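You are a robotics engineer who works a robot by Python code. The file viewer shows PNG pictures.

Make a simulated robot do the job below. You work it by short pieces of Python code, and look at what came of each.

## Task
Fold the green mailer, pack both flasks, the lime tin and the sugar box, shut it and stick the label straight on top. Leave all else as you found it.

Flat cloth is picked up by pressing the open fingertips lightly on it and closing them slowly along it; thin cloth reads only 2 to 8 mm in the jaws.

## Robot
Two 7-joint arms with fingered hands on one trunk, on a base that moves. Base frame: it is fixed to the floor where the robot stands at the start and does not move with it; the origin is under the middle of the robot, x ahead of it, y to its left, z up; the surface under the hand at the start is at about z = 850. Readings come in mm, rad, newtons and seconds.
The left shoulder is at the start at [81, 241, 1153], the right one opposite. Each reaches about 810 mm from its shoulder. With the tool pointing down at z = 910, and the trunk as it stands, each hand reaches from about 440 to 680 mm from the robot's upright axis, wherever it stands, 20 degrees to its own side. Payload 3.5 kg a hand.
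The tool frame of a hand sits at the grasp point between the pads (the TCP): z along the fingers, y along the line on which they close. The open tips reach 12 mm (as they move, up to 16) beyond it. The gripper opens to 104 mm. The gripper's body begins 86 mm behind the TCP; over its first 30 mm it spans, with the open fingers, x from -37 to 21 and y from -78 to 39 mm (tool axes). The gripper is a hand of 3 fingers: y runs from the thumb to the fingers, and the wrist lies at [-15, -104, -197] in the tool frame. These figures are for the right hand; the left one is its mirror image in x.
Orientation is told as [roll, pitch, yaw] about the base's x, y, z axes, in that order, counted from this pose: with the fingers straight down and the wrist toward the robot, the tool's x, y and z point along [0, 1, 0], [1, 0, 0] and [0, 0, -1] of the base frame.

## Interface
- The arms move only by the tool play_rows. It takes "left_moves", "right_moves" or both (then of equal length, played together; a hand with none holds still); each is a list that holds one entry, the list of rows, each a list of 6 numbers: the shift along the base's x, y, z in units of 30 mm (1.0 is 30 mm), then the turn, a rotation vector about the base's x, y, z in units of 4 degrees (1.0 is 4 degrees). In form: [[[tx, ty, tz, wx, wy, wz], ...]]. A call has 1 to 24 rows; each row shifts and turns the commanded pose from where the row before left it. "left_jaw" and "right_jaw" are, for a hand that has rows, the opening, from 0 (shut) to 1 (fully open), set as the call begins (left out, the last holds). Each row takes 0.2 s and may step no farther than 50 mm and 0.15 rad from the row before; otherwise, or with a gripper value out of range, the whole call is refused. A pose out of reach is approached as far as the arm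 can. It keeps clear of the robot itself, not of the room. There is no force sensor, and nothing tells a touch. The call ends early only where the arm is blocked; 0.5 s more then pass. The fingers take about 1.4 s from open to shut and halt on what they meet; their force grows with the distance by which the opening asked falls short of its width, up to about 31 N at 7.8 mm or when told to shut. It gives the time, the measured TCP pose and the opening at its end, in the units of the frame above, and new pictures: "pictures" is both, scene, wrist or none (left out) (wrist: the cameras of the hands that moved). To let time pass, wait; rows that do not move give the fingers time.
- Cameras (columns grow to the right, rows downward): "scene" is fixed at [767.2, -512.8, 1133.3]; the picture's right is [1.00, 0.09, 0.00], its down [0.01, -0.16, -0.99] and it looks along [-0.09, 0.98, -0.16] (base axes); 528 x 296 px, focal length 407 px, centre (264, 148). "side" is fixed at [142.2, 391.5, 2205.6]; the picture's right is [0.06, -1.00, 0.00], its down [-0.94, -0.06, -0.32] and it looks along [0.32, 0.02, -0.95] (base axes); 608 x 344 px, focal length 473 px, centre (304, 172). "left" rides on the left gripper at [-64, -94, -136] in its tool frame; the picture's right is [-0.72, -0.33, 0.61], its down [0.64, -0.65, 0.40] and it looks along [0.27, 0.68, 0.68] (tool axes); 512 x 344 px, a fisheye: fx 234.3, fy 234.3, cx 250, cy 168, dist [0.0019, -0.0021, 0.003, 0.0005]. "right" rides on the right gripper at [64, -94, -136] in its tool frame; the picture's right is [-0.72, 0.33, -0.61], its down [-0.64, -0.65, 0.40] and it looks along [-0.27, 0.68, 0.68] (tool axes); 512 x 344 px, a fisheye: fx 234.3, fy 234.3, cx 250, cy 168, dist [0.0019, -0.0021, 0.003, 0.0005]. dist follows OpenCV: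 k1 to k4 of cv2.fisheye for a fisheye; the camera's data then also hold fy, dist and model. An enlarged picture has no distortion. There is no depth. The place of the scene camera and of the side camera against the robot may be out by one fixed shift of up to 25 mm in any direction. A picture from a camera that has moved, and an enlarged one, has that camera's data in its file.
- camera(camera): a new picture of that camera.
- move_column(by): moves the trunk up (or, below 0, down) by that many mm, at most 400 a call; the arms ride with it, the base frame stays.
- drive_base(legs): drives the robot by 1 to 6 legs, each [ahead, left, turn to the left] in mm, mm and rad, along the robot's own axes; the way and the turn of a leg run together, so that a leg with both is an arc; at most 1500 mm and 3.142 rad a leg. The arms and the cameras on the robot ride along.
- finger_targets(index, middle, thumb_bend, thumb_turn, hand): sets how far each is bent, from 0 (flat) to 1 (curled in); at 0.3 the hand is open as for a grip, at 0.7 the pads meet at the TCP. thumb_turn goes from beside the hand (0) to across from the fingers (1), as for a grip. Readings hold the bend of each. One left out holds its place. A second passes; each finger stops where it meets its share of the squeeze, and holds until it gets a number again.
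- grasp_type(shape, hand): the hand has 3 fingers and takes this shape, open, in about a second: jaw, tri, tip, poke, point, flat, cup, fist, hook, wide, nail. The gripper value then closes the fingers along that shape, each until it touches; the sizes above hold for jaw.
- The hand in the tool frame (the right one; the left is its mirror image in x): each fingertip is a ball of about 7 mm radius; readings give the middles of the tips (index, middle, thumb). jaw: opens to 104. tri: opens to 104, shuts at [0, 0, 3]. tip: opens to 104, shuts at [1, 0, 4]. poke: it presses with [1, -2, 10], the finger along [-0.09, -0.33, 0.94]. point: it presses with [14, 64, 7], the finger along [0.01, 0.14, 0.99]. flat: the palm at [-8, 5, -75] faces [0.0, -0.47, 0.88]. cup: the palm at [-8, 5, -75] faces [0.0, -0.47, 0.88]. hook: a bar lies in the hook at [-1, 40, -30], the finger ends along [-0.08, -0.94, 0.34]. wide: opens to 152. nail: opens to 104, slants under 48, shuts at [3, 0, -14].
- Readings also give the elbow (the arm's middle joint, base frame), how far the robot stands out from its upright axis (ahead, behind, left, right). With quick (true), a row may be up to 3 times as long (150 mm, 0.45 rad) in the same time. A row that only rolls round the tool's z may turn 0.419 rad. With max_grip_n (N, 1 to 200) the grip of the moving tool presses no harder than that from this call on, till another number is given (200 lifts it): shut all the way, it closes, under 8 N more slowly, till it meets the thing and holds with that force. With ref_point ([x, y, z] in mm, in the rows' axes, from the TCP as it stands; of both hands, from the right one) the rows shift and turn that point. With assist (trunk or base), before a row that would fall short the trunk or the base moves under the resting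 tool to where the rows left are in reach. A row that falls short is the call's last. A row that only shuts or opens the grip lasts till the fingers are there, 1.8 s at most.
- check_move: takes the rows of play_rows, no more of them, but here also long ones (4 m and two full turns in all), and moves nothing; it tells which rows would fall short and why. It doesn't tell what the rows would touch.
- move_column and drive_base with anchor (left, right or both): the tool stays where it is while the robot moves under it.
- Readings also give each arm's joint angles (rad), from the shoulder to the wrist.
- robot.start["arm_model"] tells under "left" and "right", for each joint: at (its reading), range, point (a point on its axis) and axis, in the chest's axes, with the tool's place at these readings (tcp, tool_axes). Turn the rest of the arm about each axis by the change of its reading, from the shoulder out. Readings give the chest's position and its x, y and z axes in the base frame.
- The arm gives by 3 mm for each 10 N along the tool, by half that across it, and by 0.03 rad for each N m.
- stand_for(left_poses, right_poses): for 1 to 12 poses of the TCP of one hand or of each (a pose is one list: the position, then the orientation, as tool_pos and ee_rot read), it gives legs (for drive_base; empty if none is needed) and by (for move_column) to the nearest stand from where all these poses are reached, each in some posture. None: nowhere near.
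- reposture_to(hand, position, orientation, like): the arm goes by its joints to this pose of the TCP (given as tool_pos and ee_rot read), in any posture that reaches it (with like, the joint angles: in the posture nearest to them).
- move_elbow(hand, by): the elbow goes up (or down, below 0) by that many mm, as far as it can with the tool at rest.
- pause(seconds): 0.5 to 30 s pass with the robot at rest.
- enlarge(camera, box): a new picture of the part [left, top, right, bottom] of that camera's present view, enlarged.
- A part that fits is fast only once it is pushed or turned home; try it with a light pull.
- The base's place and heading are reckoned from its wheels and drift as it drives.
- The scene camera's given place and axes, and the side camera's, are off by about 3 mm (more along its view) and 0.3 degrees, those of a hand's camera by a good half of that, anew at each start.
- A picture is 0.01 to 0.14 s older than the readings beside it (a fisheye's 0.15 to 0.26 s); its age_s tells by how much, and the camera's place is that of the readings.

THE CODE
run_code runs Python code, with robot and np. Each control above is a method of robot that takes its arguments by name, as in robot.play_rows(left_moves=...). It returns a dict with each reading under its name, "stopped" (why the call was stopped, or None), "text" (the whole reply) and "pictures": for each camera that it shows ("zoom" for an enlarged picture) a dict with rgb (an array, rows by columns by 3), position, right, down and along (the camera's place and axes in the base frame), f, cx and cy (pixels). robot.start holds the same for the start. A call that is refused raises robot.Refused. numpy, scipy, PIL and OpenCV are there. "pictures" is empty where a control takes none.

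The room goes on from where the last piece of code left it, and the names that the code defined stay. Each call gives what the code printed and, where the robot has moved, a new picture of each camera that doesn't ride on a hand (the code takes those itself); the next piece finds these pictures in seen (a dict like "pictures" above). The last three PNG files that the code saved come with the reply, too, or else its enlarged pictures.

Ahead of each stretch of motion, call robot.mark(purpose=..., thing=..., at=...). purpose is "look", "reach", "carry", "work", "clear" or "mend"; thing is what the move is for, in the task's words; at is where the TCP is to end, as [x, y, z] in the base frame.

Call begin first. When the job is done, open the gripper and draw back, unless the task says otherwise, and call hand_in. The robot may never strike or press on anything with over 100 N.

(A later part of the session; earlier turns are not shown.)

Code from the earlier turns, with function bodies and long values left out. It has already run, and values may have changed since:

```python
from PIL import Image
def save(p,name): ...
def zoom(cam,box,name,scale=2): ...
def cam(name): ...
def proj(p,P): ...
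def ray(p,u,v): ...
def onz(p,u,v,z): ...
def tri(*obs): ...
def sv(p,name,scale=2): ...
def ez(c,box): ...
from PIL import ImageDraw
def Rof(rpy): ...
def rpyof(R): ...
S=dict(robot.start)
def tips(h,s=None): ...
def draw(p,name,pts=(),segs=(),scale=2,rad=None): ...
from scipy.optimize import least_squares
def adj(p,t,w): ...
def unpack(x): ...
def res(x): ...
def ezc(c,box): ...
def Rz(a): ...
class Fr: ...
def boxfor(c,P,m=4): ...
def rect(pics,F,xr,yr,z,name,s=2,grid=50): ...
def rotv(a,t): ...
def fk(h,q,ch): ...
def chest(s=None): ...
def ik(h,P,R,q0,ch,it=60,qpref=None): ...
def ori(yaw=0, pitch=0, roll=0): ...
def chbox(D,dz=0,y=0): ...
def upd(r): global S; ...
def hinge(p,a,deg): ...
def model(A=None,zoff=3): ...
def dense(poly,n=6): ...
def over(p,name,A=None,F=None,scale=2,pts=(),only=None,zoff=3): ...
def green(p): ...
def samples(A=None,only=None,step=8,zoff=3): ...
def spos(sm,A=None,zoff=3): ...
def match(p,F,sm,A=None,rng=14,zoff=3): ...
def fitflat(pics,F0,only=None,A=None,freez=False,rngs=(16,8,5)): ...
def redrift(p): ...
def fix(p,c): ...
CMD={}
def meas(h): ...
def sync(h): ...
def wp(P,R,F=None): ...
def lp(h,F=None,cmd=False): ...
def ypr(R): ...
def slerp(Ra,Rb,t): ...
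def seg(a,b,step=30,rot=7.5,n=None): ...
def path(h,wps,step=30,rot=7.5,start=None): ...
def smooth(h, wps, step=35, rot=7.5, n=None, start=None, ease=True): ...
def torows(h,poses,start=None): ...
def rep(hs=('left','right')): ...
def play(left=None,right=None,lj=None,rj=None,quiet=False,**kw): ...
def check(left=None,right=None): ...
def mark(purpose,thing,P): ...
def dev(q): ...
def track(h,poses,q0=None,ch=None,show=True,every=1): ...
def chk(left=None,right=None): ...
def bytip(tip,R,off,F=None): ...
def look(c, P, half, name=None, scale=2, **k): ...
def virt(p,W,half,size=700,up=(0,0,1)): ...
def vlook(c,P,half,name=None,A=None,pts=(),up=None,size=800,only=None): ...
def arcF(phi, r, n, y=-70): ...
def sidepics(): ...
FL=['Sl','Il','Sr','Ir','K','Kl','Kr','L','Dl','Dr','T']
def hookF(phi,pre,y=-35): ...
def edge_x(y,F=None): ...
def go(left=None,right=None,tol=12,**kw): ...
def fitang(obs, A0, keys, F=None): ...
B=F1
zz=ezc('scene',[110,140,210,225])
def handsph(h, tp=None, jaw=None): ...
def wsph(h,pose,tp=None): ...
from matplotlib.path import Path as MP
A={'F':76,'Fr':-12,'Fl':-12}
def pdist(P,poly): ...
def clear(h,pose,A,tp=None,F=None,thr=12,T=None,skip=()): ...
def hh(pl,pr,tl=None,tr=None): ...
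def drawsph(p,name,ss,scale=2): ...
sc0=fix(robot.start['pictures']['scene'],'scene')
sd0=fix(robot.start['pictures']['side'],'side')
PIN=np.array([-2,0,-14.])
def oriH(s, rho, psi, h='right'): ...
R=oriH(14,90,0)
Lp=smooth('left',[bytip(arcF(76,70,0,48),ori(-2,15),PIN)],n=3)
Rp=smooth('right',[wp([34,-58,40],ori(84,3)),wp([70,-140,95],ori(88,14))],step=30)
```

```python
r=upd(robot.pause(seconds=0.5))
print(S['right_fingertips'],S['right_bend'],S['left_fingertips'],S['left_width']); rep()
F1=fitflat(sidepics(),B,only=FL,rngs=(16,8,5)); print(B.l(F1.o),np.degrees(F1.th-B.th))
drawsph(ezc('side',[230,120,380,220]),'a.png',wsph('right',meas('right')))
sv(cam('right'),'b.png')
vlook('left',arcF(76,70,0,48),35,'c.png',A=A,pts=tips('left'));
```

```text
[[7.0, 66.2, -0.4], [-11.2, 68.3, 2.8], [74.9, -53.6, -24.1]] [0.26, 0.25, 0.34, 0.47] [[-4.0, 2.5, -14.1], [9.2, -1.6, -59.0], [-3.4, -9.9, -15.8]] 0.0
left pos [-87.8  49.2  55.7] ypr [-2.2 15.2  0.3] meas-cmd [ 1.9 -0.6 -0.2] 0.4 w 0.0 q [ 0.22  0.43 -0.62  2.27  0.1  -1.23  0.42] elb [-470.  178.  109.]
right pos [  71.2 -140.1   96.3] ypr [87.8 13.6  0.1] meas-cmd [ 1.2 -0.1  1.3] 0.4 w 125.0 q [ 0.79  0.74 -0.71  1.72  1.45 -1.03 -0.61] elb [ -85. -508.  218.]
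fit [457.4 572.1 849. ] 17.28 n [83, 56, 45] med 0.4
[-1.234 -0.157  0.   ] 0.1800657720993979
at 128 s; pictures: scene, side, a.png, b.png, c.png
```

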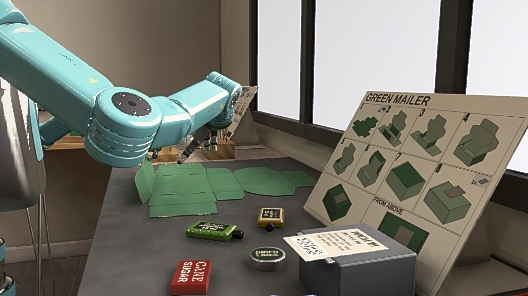

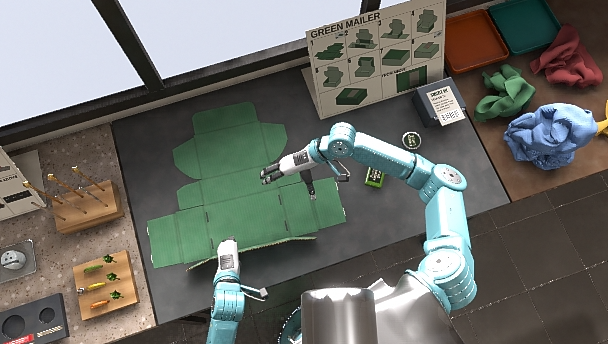

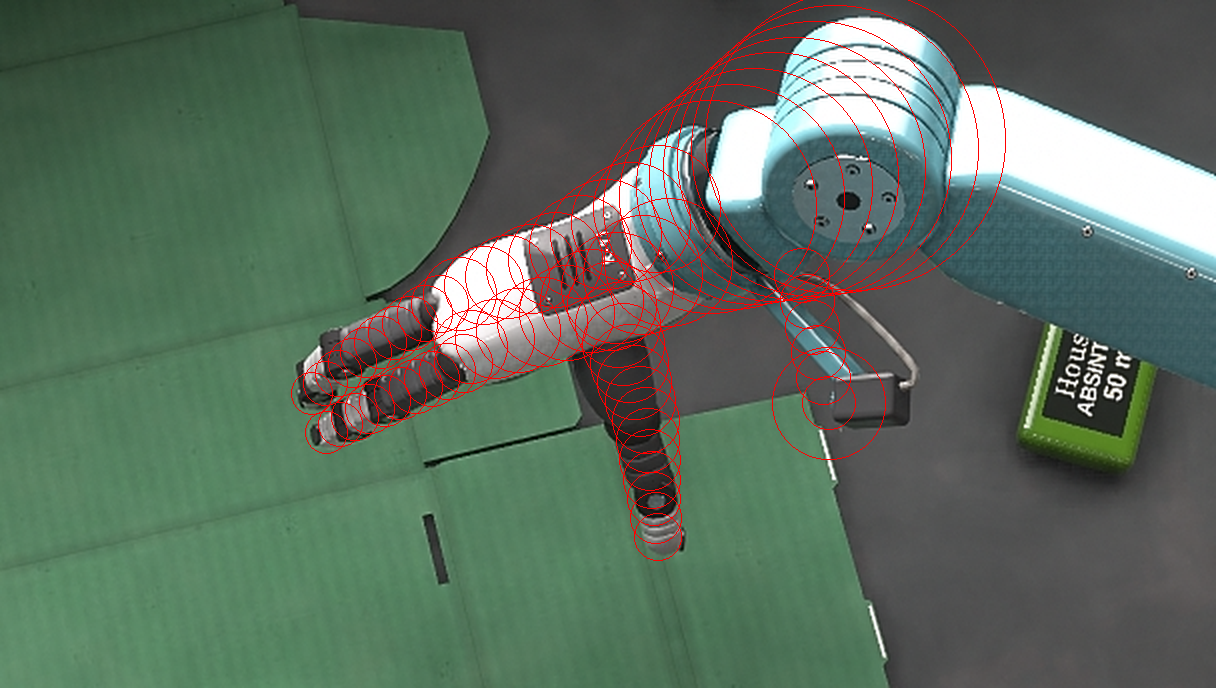

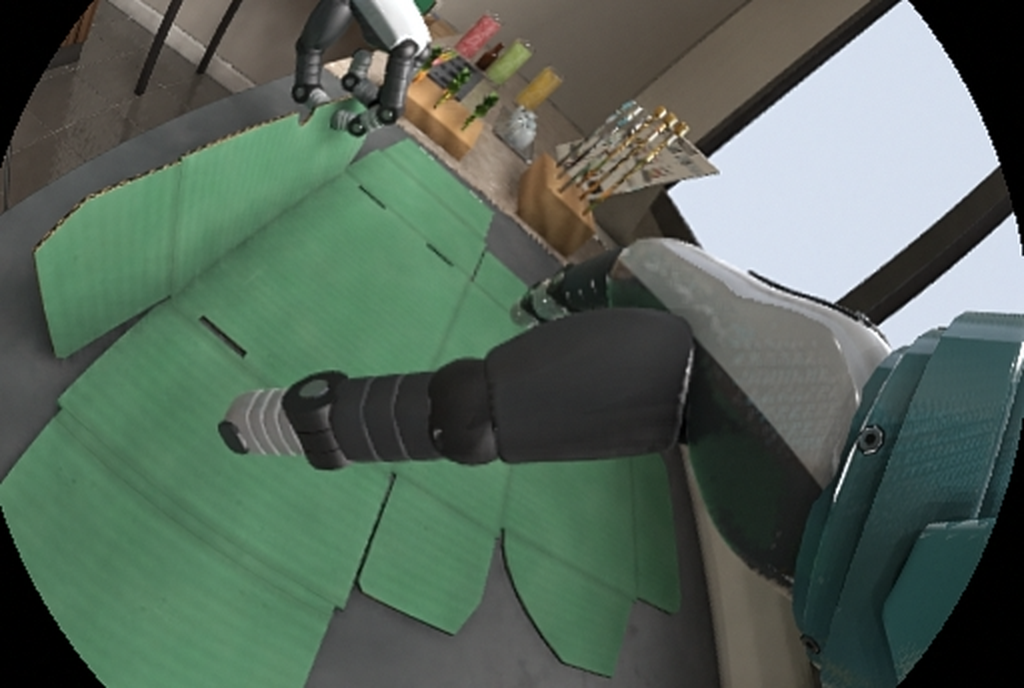

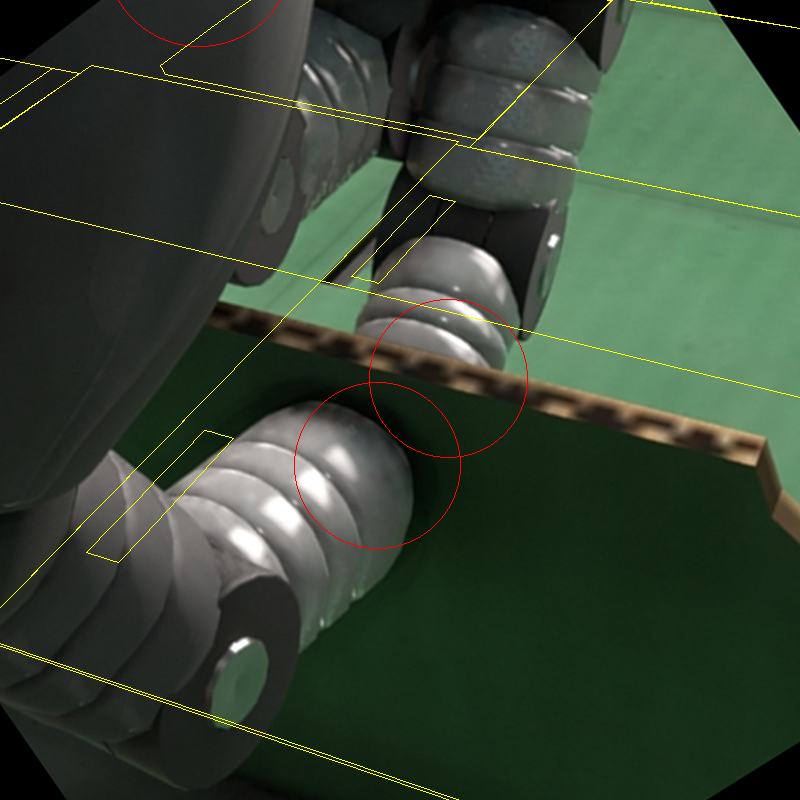

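```python
B=F1
IXR=np.array([7,66.2,-0.4])
tpR=[[7,66.2,-.4],[-11.2,68.3,2.8],[98,-25,-55]]
RI=oriH(14,135,-3)
Rp=smooth('right',[bytip([110,-170,110],oriH(26,60,0),IXR),bytip([135,-225,44],RI,IXR)],rot=8)
def tiltT(t): return hinge([-76.5,0,0],[0,-1,0],t)
Lp=[CMD['left']]*(len(Rp)-8)+[bytip(arcF(p,70,0,48),ori(-2,15+(76-p)*0.4),PIN) for p in(73,68,62,56,50,45,41,38)]
print(len(Rp),chk(Lp,Rp))
for i,p in enumerate(Rp): print(i,B.l(p[0]+p[1]@IXR).round(0),clear('right',p,A,tpR,T=tiltT(0 if i<len(Rp)-8 else 22),thr=25))
track('right',Rp,every=4);
```

```text
20 every row is in reach
0 [ 69. -84. 113.] {}
1 [ 74. -96. 116.] {}
2 [  78. -109.  117.] {}
3 [  83. -121.  118.] {}
4 [  89. -132.  117.] {}
5 [  94. -143.  116.] {}
6 [ 100. -154.  115.] {}
7 [ 105. -163.  112.] {}
8 [ 111. -171.  109.] {}
9 [ 115. -178.  105.] {}
10 [ 119. -184.   99.] {}
11 [ 123. -191.   93.] {}
12 [ 126. -197.   87.] {'Kr': (3, (7, 66, 0))}
13 [ 128. -203.   81.] {'Kr': (8, (7, 66, 0))}
14 [ 131. -208.   74.] {'Kr': (16, (7, 66, 0))}
15 [ 132. -213.   67.] {'Kr': (23, (7, 66, 0))}
16 [ 133. -217.   60.] {}
17 [ 134. -221.   53.] {}
18 [ 135. -224.   47.] {'table': (24, (-11, 68, 2))}
19 [ 135. -225.   44.] {'table': (22, (-11, 68, 2))}
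0 [  70. -148.   96.] [ 0.76  0.76 -0.69  1.71  1.5  -1.03 -0.58] err 0 0.00 elb [ -91. -515.  217.]
4 [  66. -192.   98.] [ 0.63  0.85 -0.56  1.63  1.77 -1.02 -0.4 ] err 0 0.00 elb [-113. -547.  215.]
8 [  68. -221.   98.] [ 0.51  0.88 -0.46  1.54  1.97 -1.02 -0.18] err 0 0.00 elb [-133. -563.  210.]
12 [  75. -239.   96.] [ 0.5   0.85 -0.44  1.35  2.1  -1.14  0.09] err 0 0.00 elb [-133. -556.  203.]
16 [  86. -253.   90.] [ 0.48  0.81 -0.42  1.2   2.2  -1.23  0.4 ] err 0 0.00 elb [-137. -548.  193.]
19 [  94. -258.   85.] [ 0.46  0.77 -0.4   1.13  2.24 -1.26  0.62] err 0 0.00 elb [-141. -543.  185.]
at 128 s; pictures: scene, side
```

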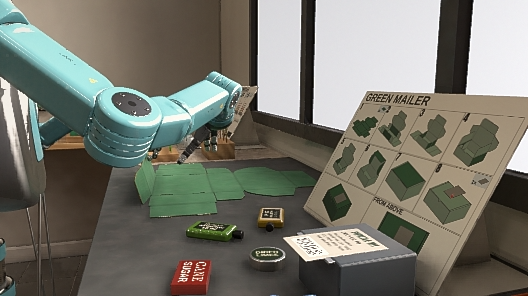

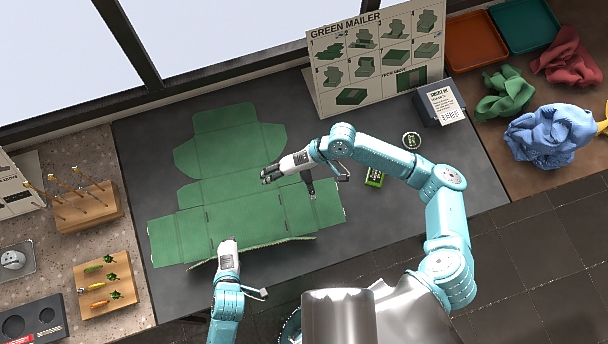

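```python
mark('work','green mailer back wall',Rp[-1][0])
r=go(Lp,Rp)
print(S['right_fingertips'],S['right_bend'],S['left_fingertips'])
zz=ezc('scene',[110,110,330,235]); draw(zz,'a.png',segs=[B.w(dense(p@tiltT(18)[:3,:3].T+tiltT(18)[:3,3])) for p in model({'F':58}).values()])
sv(cam('right'),'b.png'); sv(cam('left'),'c.png')
```

```text
left pos [-124.8   48.8   35.8] ypr [-2.  30.8  0.3] meas-cmd [-0.2 -0.9  3.3] 0.7 w 0.0 q [-0.15  0.51 -0.55  2.31 -0.22 -0.7   0.53] elb [-574.  166.  118.]
right pos [  95.1 -256.8   85.4] ypr [ -73.  -107.6   43.2] meas-cmd [1.  0.7 0.2] 0.5 w 144.9 q [ 0.51  0.83 -0.54  1.12  2.36 -1.22  0.58] elb [-133. -549.  197.]
[[7.0, 66.2, -0.4], [-11.2, 68.3, 2.8], [108.2, -28.1, -80.0]] [0.26, 0.25, 0.29, 0.02] [[-4.3, 3.2, -14.7], [9.2, -1.6, -59.0], [-1.4, -13.1, -14.9]]
at 132 s; pictures: scene, side, a.png, b.png, c.png
```

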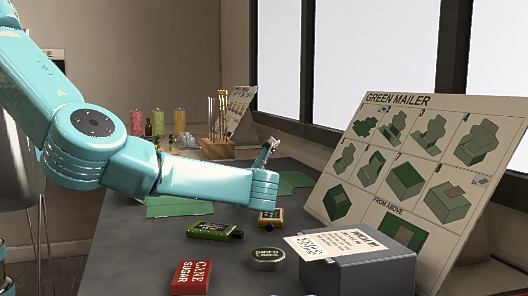

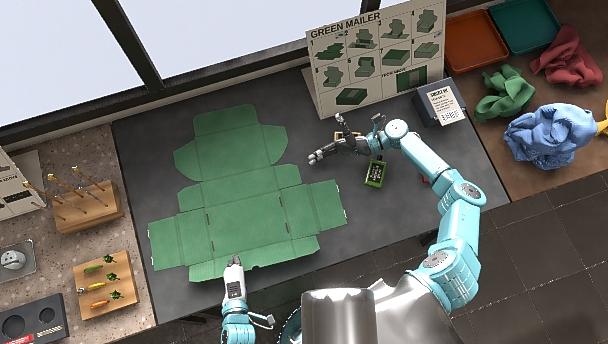

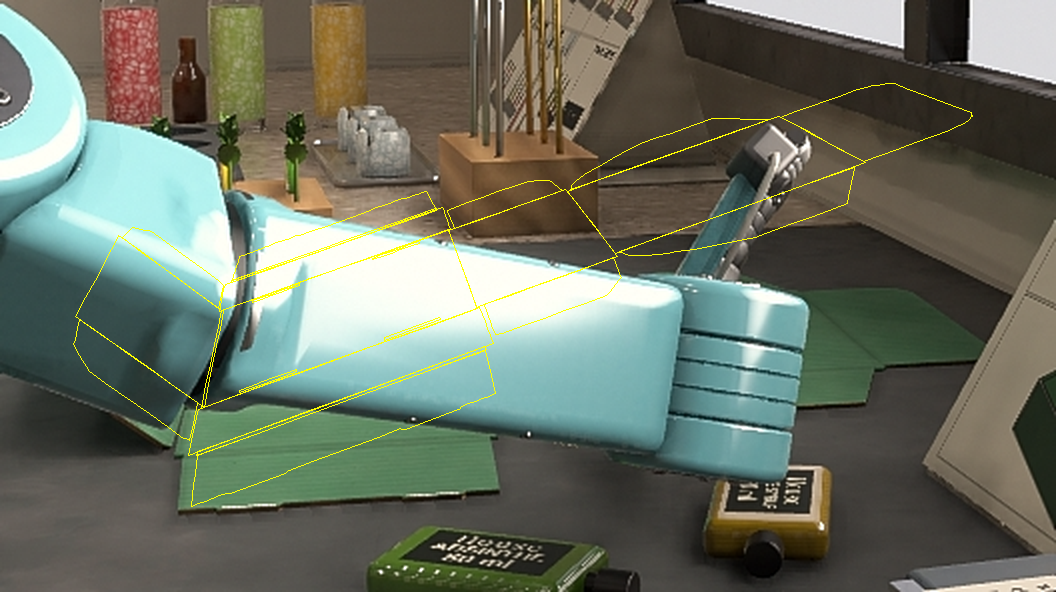

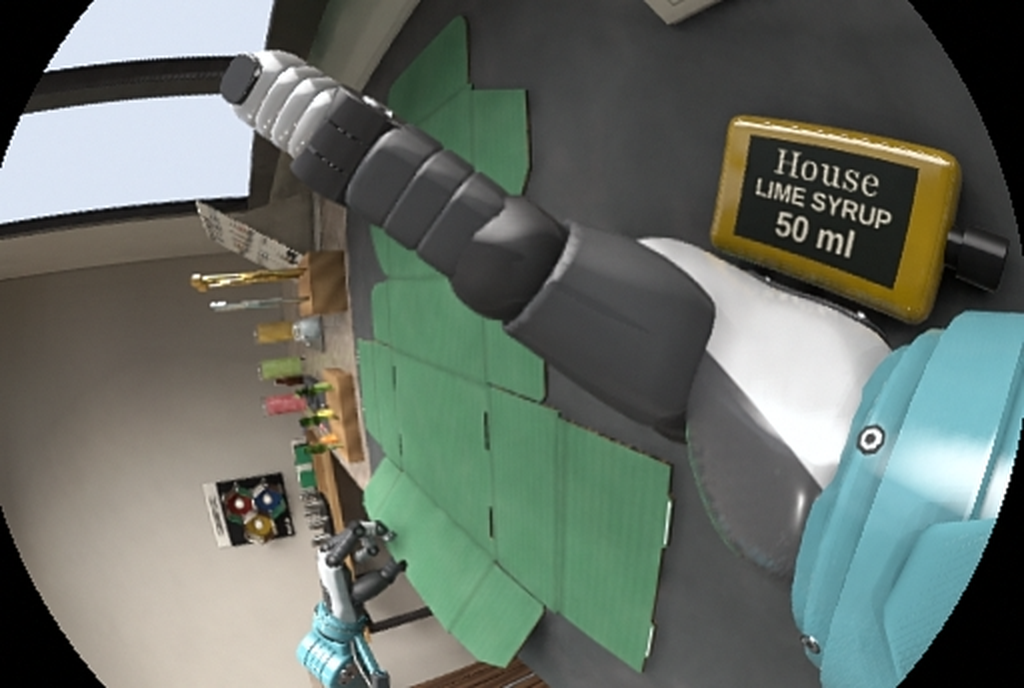

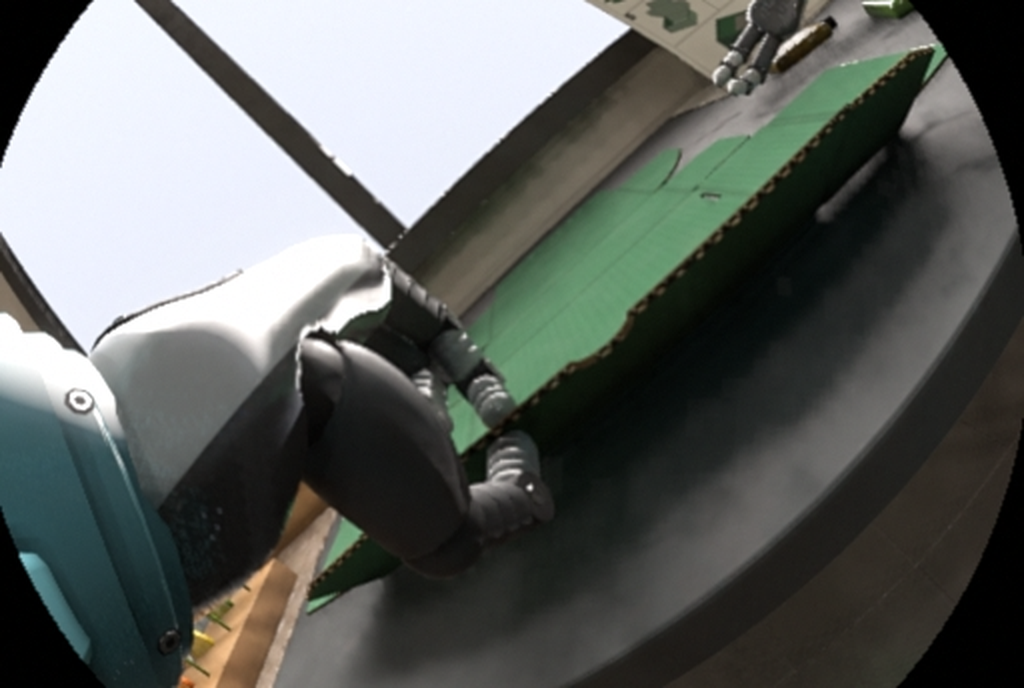

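```python
F1=fitflat(sidepics(),B,only=FL,rngs=(16,8,5)); print(B.l(F1.o),np.degrees(F1.th-B.th))
vlook('right',[-20,-200,0],130,'a.png',A={'F':40},size=900)
vlook('right',[-90,-60,20],110,'b.png',A={'F':40},size=900)
over(ezc('side',[140,100,380,300]),'c.png',A={'F':40},F=F1)
```

```text
fit [451. 569. 849.] 17.35 n [90, 57, 37] med 0.32
[-6.978 -1.065  0.   ] 0.07223227473659775
at 132 s; pictures: a.png, b.png, c.png
```

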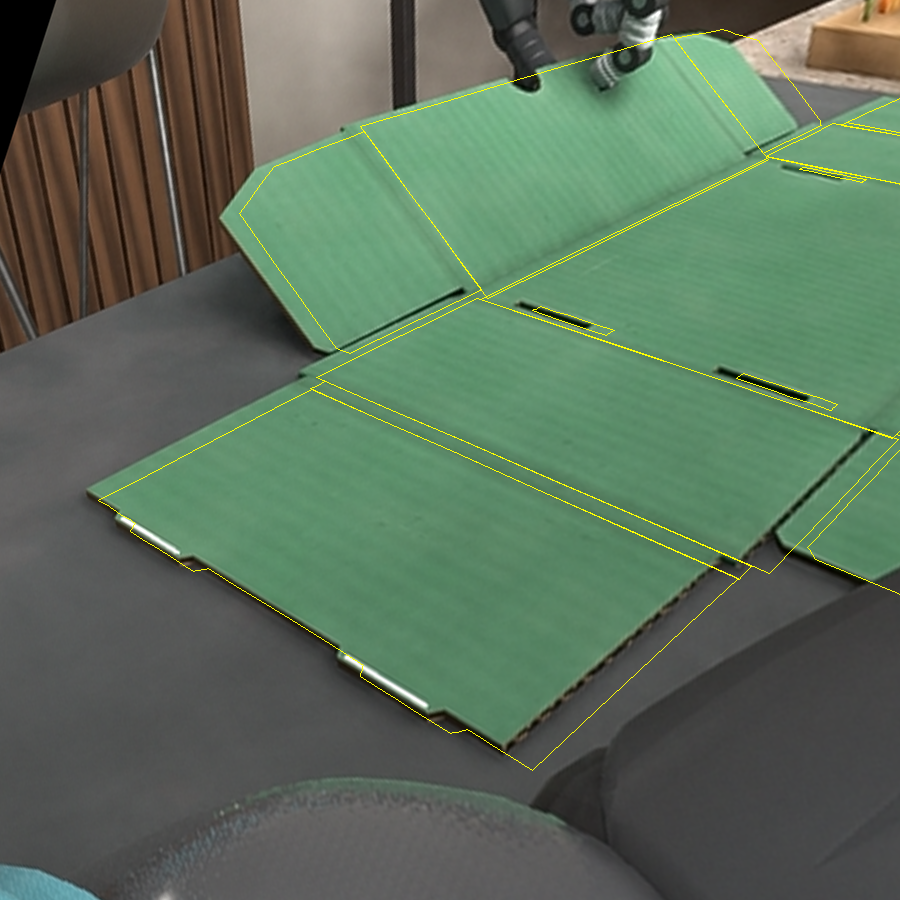

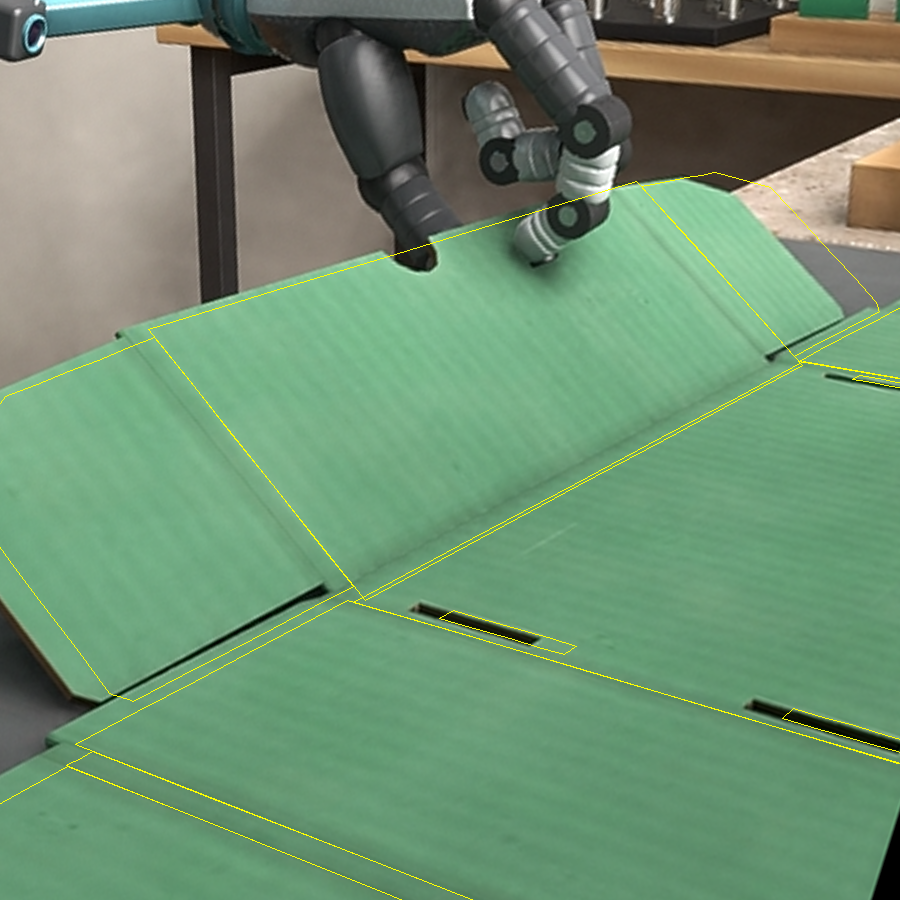

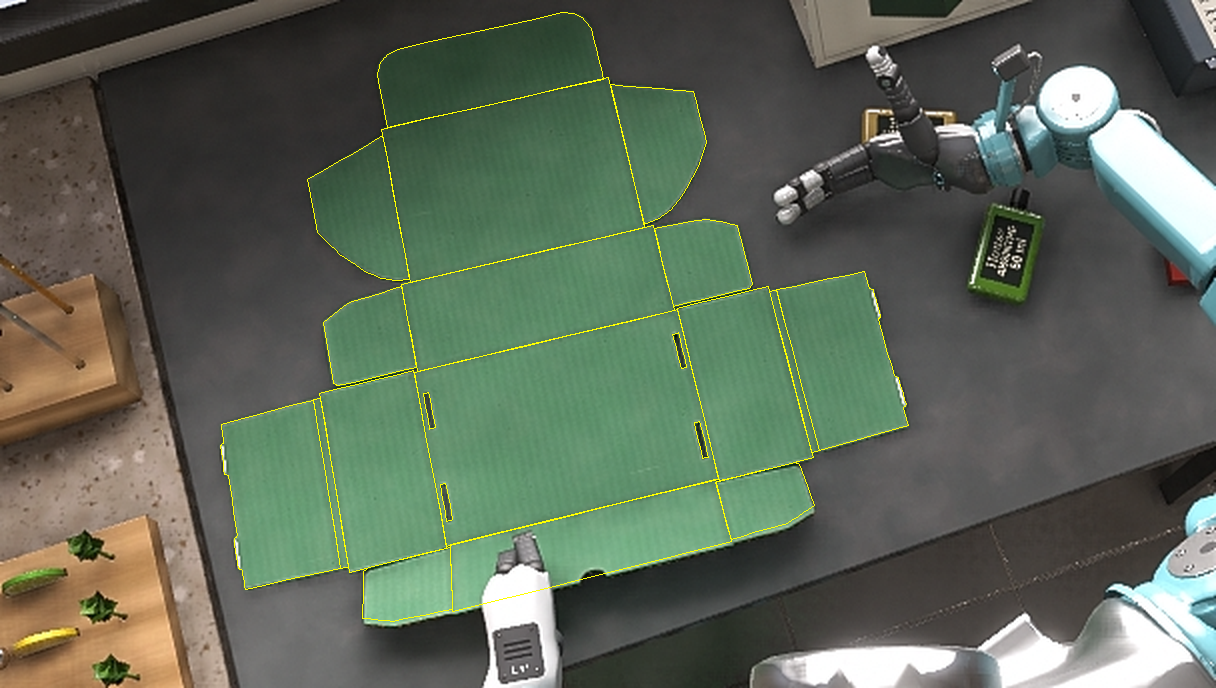

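```python
B=F1
print(lp('left')[0]+lp('left')[1]@PIN)
Lp=[bytip(arcF(p,69,0,50),ori(-2,15+(76-p)*0.4),PIN) for p in(48,58,68)]
Lp+=smooth('left',[bytip([-88,50,100],ori(-2,11),PIN),bytip([-58,50,185],ori(-2,2),PIN)],start=Lp[-1],step=18)
mark('work','green mailer back wall',Lp[-1][0])
r=go(Lp)
print(S['left_fingertips'])
vlook('right',[110,-100,30],170,'a.png',size=900)
sv(ezc('scene',[90,90,330,235]),'b.png'); sv(cam('right'),'c.png')
```

```text
[-125.      48.215   47.81 ]
left pos [-54.8  55.4 169.8] ypr [-1.9  2.1  0.3] meas-cmd [ 2.7  3.4 -1.2] 0.3 w 0.0 q [ 0.71  0.23 -0.55  2.22  0.4  -1.89  0.42] elb [-320.  178.  152.]
[[-4.0, 3.3, -13.1], [9.2, -1.6, -59.0], [-1.7, -11.0, -14.7]]
at 135 s; pictures: scene, side, a.png, b.png, c.png
```

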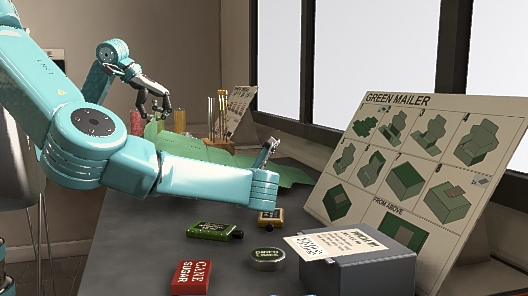

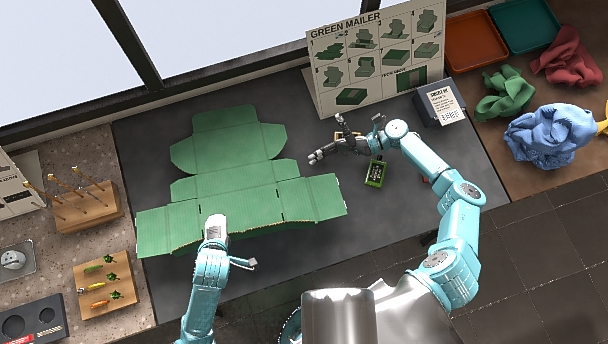

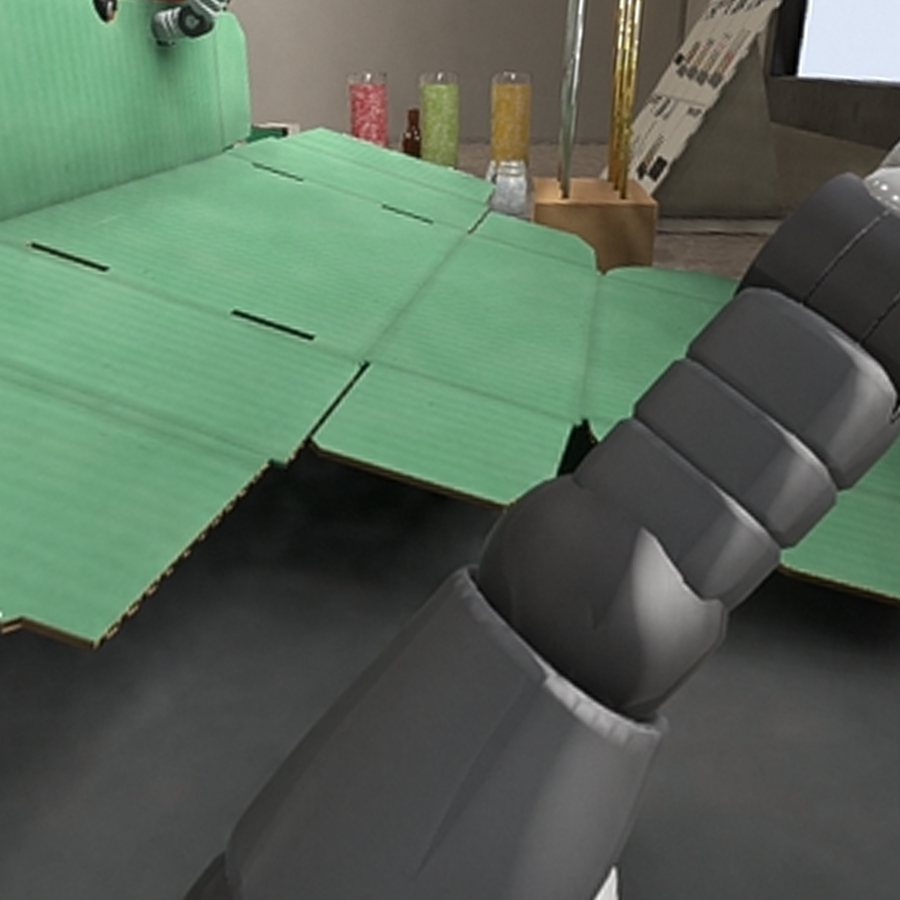

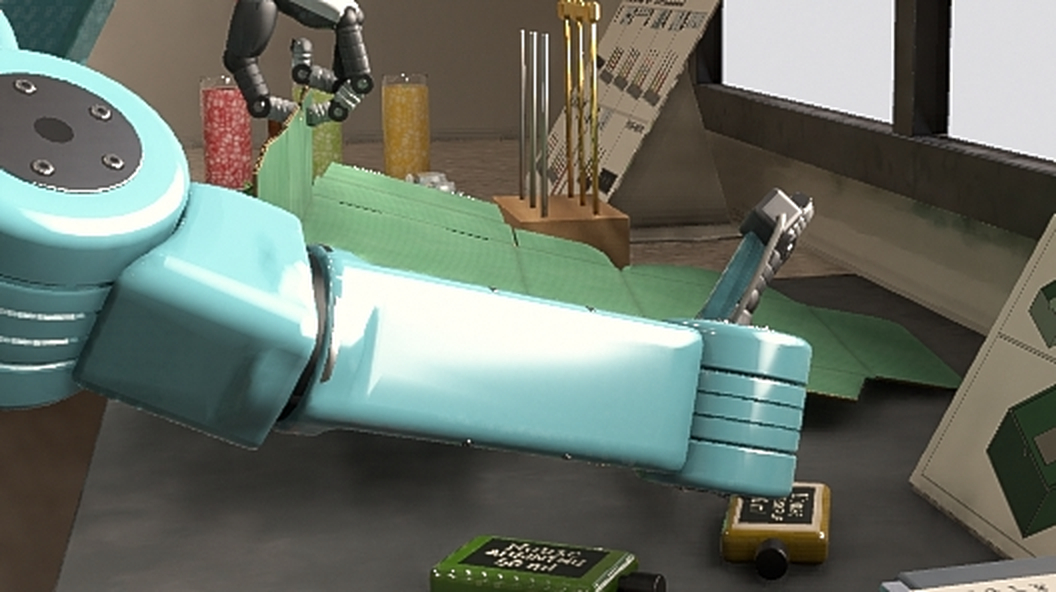

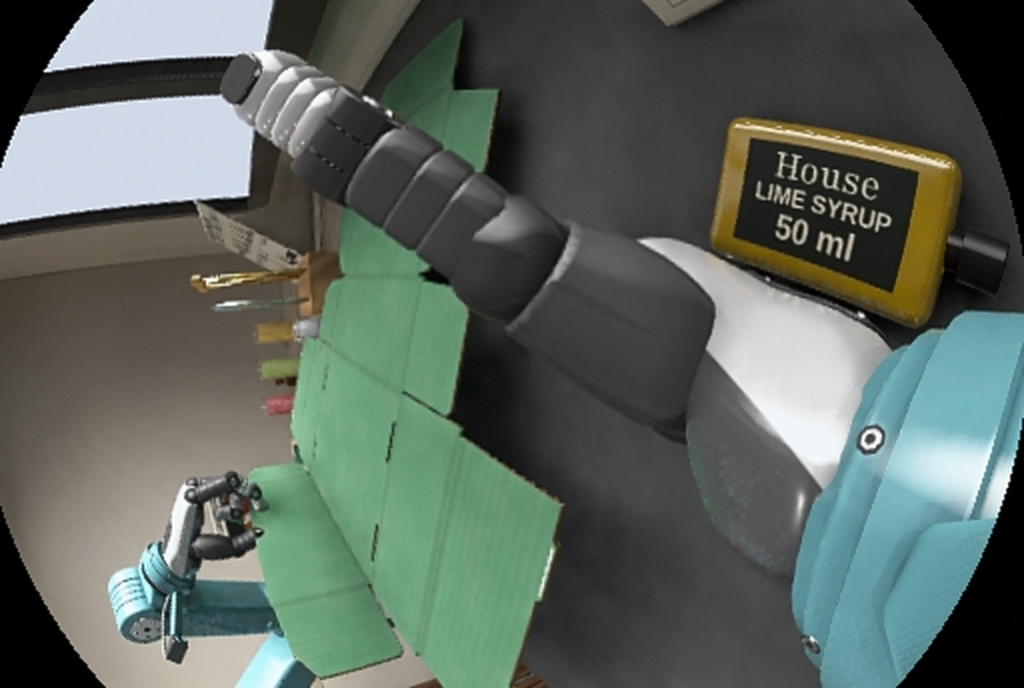

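```python
va=vlook('right',[110,-100,30],170,size=900)
zs_=ezc('side',[230,130,360,240]); sv(zs_,'a.png')
```

```text
at 135 s; pictures: a.png
```

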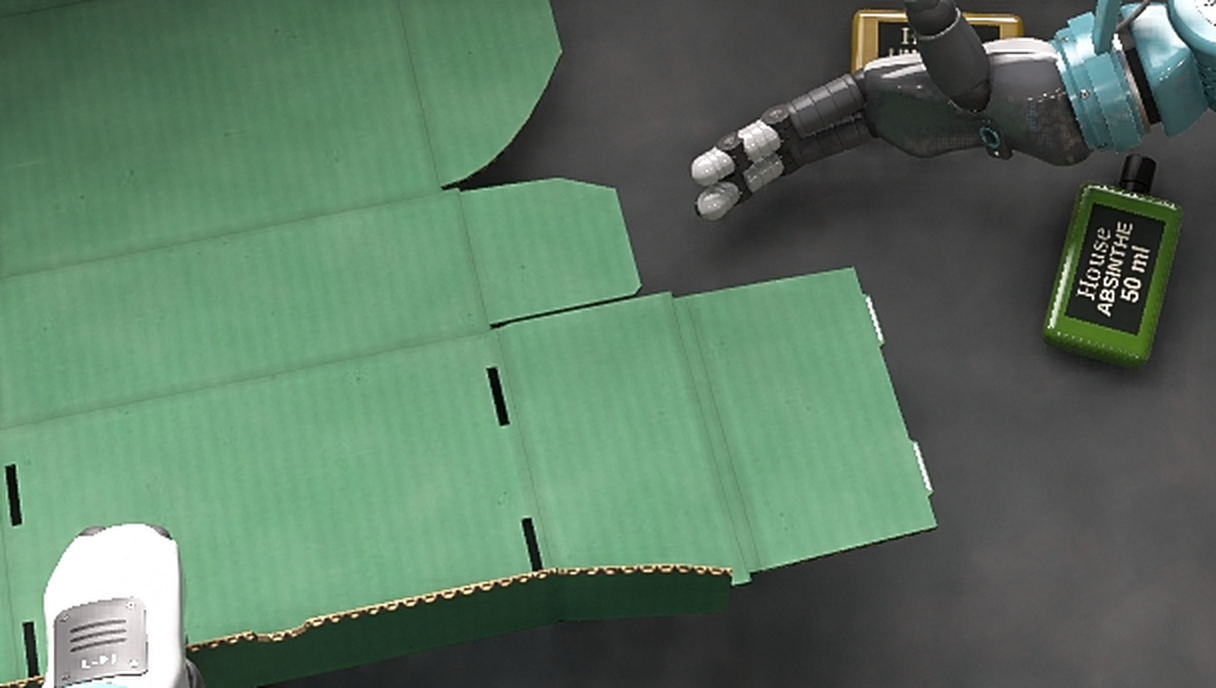

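```python
pts_={'wall bottom corner':((366,363),(491,327)),'ear low tip':((312,444),(641,287)),'ear top tip':((512,503),(615,187)),'wall top corner':((581,421),(460,189)),'side panel back tip':((95,641),(853,267)),'slot back end':((314,337),(493,368))}
for n,(a,b) in pts_.items():
    X,e=tri((va,*a),(zs_,b[0]/2,b[1]/2));print(n,B.l(X).round(1),e)
print(B.l(tips('right')))
s=wsph('right',meas('right'));P=B.l(s[:,:3])
for y0 in range(-215,-400,-20):
    k=(abs(P[:,1]-y0)<10)&(handsph('right')[:,0]<30)
    if k.any(): print(y0,'top',(P[k,2]+s[k,3]).max().round(0),'bottom',(P[k,2]-s[k,3]).min().round(0),'x',(P[k,0]-s[k,3]).min().round(0),(P[k,0]+s[k,3]).max().round(0))
```

```text
wall bottom corner [  82.  -109.2   66.2] [0.9, 0.9]
ear low tip [  84.4 -180.7   65.2] [0.9, 0.9]
ear top tip [ 141.  -181.3   51.2] [0.0, 0.0]
wall top corner [ 158.4 -110.3   49. ] [0.1, 0.1]
side panel back tip [  71.4 -277.6   64.8] [0.2, 0.2]
slot back end [  61.2 -105.3   73.4] [0.1, 0.1]
[[ 142.583 -222.986   44.475]
 [ 129.535 -223.043   31.222]
 [ 199.702 -314.904  161.772]]
-215 top 53.0 bottom 23.0 x 121.0 151.0
-235 top 56.0 bottom 23.0 x 123.0 158.0
-255 top 59.0 bottom 23.0 x 128.0 165.0
-275 top 63.0 bottom 23.0 x 130.0 170.0
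-295 top 67.0 bottom 25.0 x 135.0 174.0
-315 top 70.0 bottom 27.0 x 133.0 177.0
-335 top 86.0 bottom 30.0 x 126.0 175.0
-355 top 124.0 bottom 37.0 x 119.0 170.0
-375 top 107.0 bottom 42.0 x 111.0 168.0
-395 top 112.0 bottom 47.0 x 103.0 166.0
at 135 s; pictures: none, as the robot has not moved
```

```python
MIDR=np.array([-2.1,67.2,1.2])
Rp=smooth('right',[bytip([124,-185,29],RI,MIDR),bytip([122,-97,24],RI,MIDR)],step=22)
n1=len(Rp)
Rp+=smooth('right',[bytip([113,-97,50],oriH(8,135,-5),MIDR)],start=Rp[-1],n=5)
Lp=smooth('left',[bytip([-56,52,200],ori(-2,6),PIN)],n=3)
Lp+=[Lp[-1]]*(n1+1-3)
Lp+=smooth('left',[bytip([-80,51,150],ori(-2,10),PIN),bytip([-115,50,60],ori(-2,26),PIN)],start=Lp[-1],step=18)
for i in range(0,len(Rp),2):
    s=wsph('right',Rp[i]);P=B.l(s[:,:3]);k=(abs(P[:,0]-170)<25+s[:,3]*.6)&(abs(P[:,1]+360)<45+s[:,3]*.6)
    print(i,'low',(P[:,2]-s[:,3]).min().round(0),'over flask',(P[k,2]-s[k,3]).min().round(0))
mark('work','green mailer back wall',Rp[-1][0])
r=go(Lp,Rp)
print(B.l(tips('right')),S['left_fingertips'])
sv(ezc('side',[140,100,380,300]),'a.png'); sv(cam('right'),'b.png'); sv(cam('left'),'c.png')
```

```text
0 low 19.0 over flask 23.0
2 low 13.0 over flask 40.0
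4 low 10.0 over flask 109.0
6 low 9.0 over flask 36.0
8 low 13.0 over flask 36.0
10 low 23.0 over flask 35.0
12 low 29.0 over flask 35.0
left pos [-106.6   52.1   50.6] ypr [-1.8 26.6  0.2] meas-cmd [2.2 0.3 3.2] 0.7 w 0.0 q [-0.04  0.5  -0.57  2.33 -0.11 -0.88  0.49] elb [-537.  178.  117.]
right pos [  80.7 -134.1   93.6] ypr [ -77.  -115.5   44.4] meas-cmd [ 0.5  1.3 -0.8] 0.1 w 146.2 q [ 0.57  0.62 -0.62  1.19  2.3  -1.04  0.63] elb [-122. -493.  168.]
[[ 121.535  -96.787   52.743]
 [ 106.838  -95.265   42.579]
 [ 181.201 -197.443  162.724]] [[-4.0, 3.3, -13.1], [9.2, -1.6, -59.0], [-3.4, -11.6, -14.9]]
at 139 s; pictures: scene, side, a.png, b.png, c.png
```

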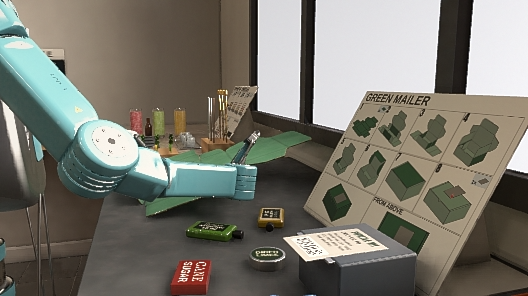

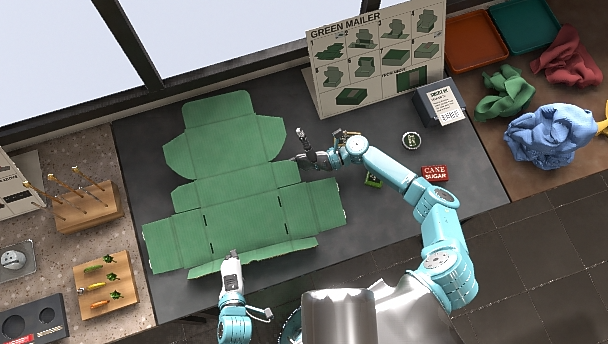

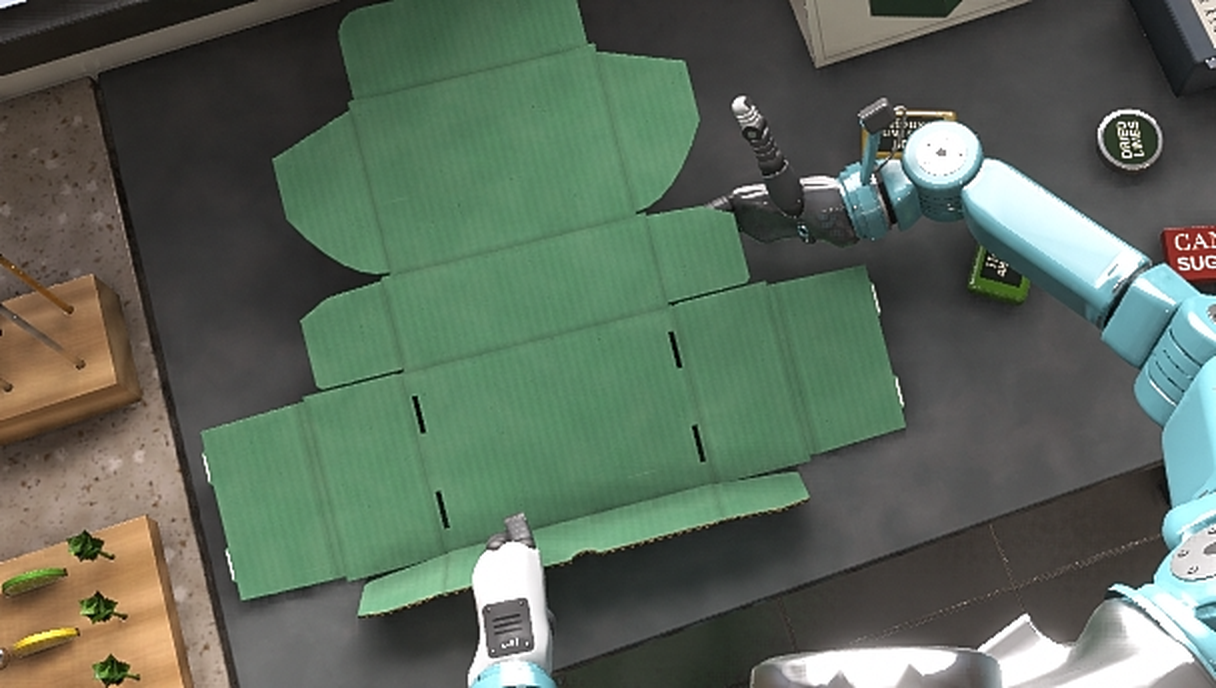

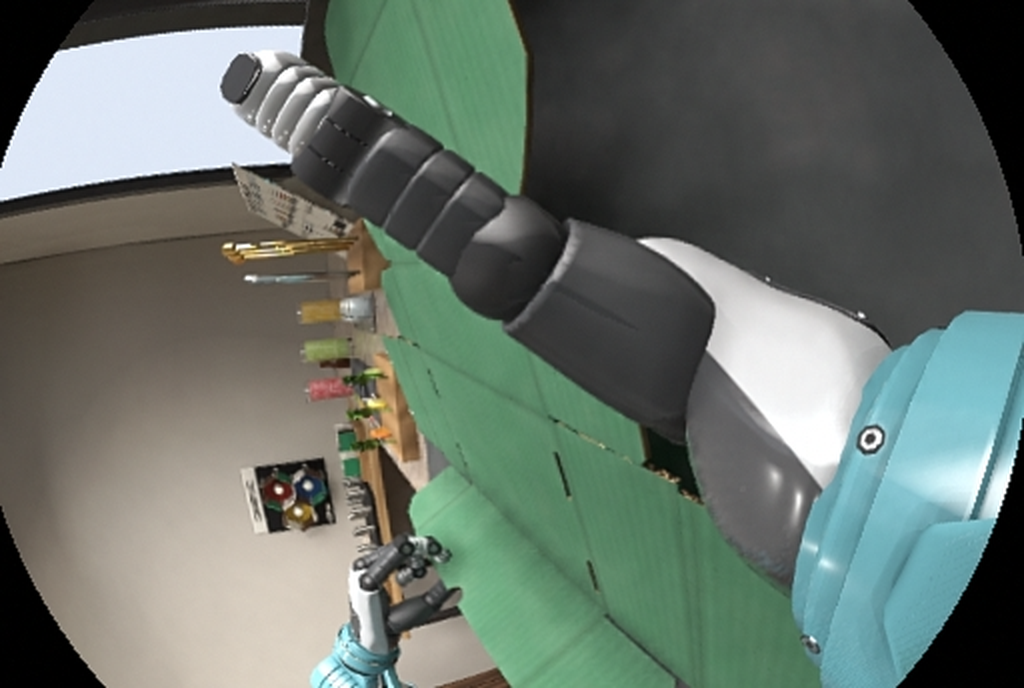

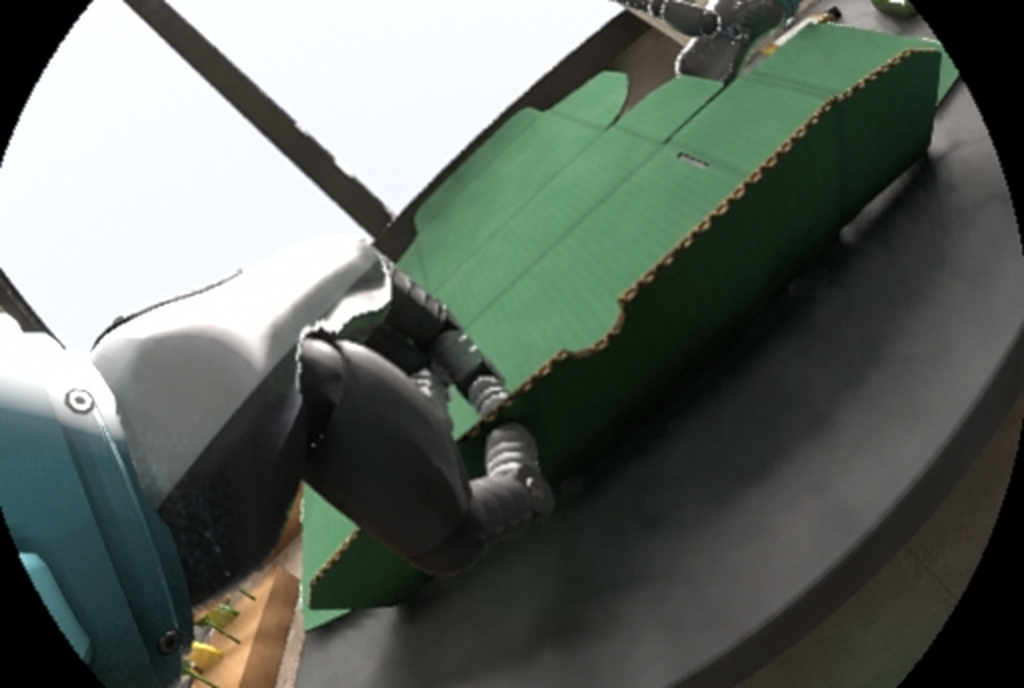

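```python
class Fr3(Fr):
    def __init__(s,F,tilt):
        T=tiltT(tilt); s.R=F.R@T[:3,:3]; s.o=F.w(T[:3,3]); s.th=F.th
def fitgen(pics,F0,A0,keys,only,tilt=None,rngs=(16,8,5),fixF=False):
    sm=samples(A0,only);x=np.r_[F0.o[:2],F0.th*200,tilt or 0,[A0.get(k,0) for k in keys]]
    def mk(x):
        F=F0 if fixF else Fr([x[0],x[1],F0.o[2]],x[2]/200);A=dict(A0);A.update(zip(keys,x[4:]))
        return (Fr3(F,x[3]) if tilt is not None else F),A,F
    x0=x.copy()
    for rg in rngs:
        F,A_,_=mk(x);ms=[match(p,F,sm,A_,rg) for p in pics]
        def f(x):
            F,A_,_=mk(x);P,_=spos(sm,A_);r=[]
            for p,m in zip(pics,ms):
                if m: r+=list(((proj(p,F.w(P[[k for k,_,_ in m]]))-np.array([u for _,u,_ in m]))*np.array([n for _,_,n in m])).sum(1))
            return np.r_[r,(x-x0)*0.02]
        x=least_squares(f,x,loss='cauchy',f_scale=1.0,max_nfev=15).x
    F,A_,Fb=mk(x)
    print('shift',F0.l(Fb.o).round(1),round(np.degrees(Fb.th-F0.th),2),'tilt',x[3].round(1),{k:round(float(A_[k]),1) for k in keys},'n',[len(m) for m in ms],'med',np.median(abs(f(x))).round(2))
    return Fb,A_,x[3]
pS=[ezc('side',[135,80,300,190]),ezc('side',[240,120,380,260]),ezc('side',[135,190,300,300])]
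Fb,A_,tl=fitgen(pS,B,{},[],FL,tilt=16,rngs=(24,12,6))
over(ezc('side',[135,80,380,300]),'a.png',A={'F':74,'Fr':-10,'Fl':-10},F=Fr3(Fb,tl))
print(Fb.l(tips('right')),Fb.l(tips('left')))
```

```text
shift [-2.9  3.2  0. ] 0.81 tilt 17.3 {} n [95, 58, 40] med 0.48
[[ 123.05  -101.701   52.743]
 [ 108.377  -99.971   42.579]
 [ 181.289 -203.19   162.724]] [[-106.097   46.49    63.774]
 [-130.431   60.689  102.65 ]
 [-120.179   47.759   58.704]]
at 139 s; pictures: a.png
```

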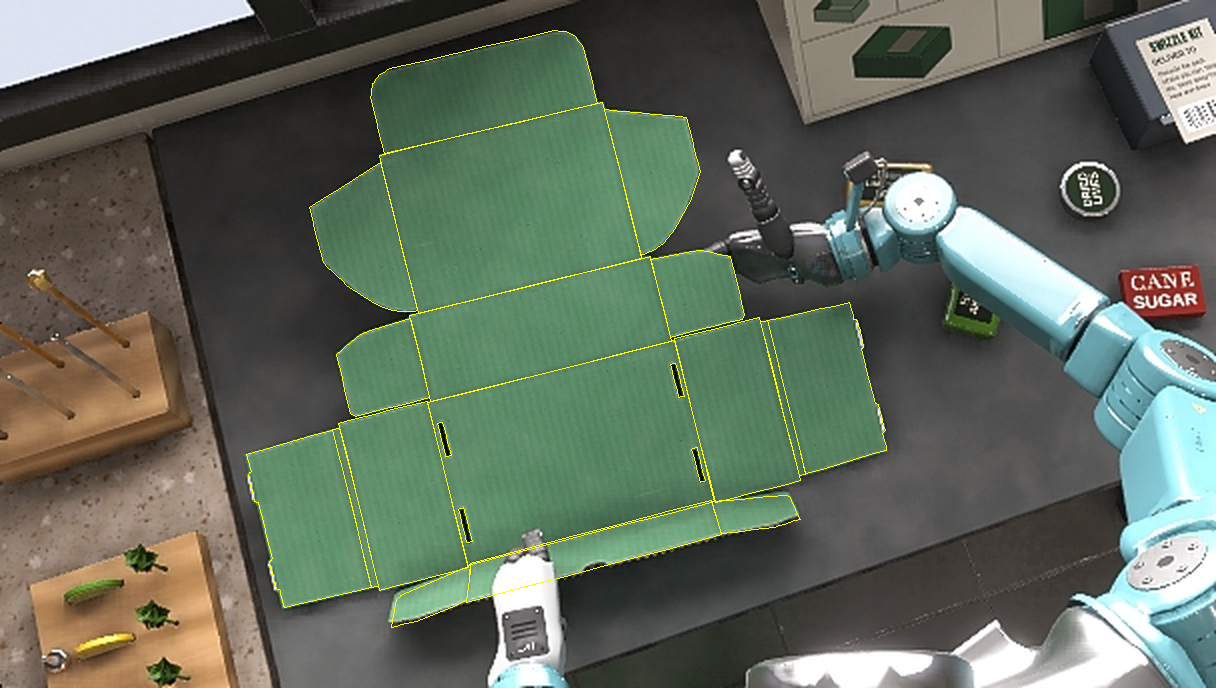

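```python
B=Fb
Pl,Rl=lp('left',cmd=True)
Lp=[wp(Pl+[0,0,3],Rl)]*2+smooth('left',[wp(Pl+[4,-4,28],ori(-4,20)),wp([-84,-30,112],ori(-10,4))],start=wp(Pl+[0,0,3],Rl),step=22)
mark('reach','green mailer base panel',B.w([-60,-55,0]))
r=go(Lp,lj=0.42,max_grip_n=200)
r=upd(robot.grasp_type(shape='wide',hand='left'))
print(S['left_fingertips'],S['left_bend'])
pS=[ezc('side',[135,80,300,190]),ezc('side',[240,120,380,260]),ezc('side',[135,190,300,300])]
Fb,A_,tl=fitgen(pS,B,{},[],FL,tilt=17,rngs=(24,12,6))
over(ezc('side',[135,80,380,300]),'a.png',A={'F':74,'Fr':-10,'Fl':-10},F=Fr3(Fb,tl))
sv(cam('right'),'b.png')
```

```text
left pos [-82.6 -29.2 110.5] ypr [-10.    4.2   0.1] meas-cmd [ 1.4  0.8 -1.5] 0.3 w 42.5 q [ 0.52  0.2  -0.78  2.27  0.22 -1.72  0.44] elb [-357.  151.  121.]
[[-5.2, 81.1, -13.8], [11.6, 81.4, -11.7], [-0.1, -82.8, -13.6]] [0.16, 0.17, 0.0, 1.0]
shift [-0.1 -5.3  0. ] 0.76 tilt 8.7 {} n [42, 53, 40] med 1.32
at 142 s; pictures: scene, side, a.png, b.png
```

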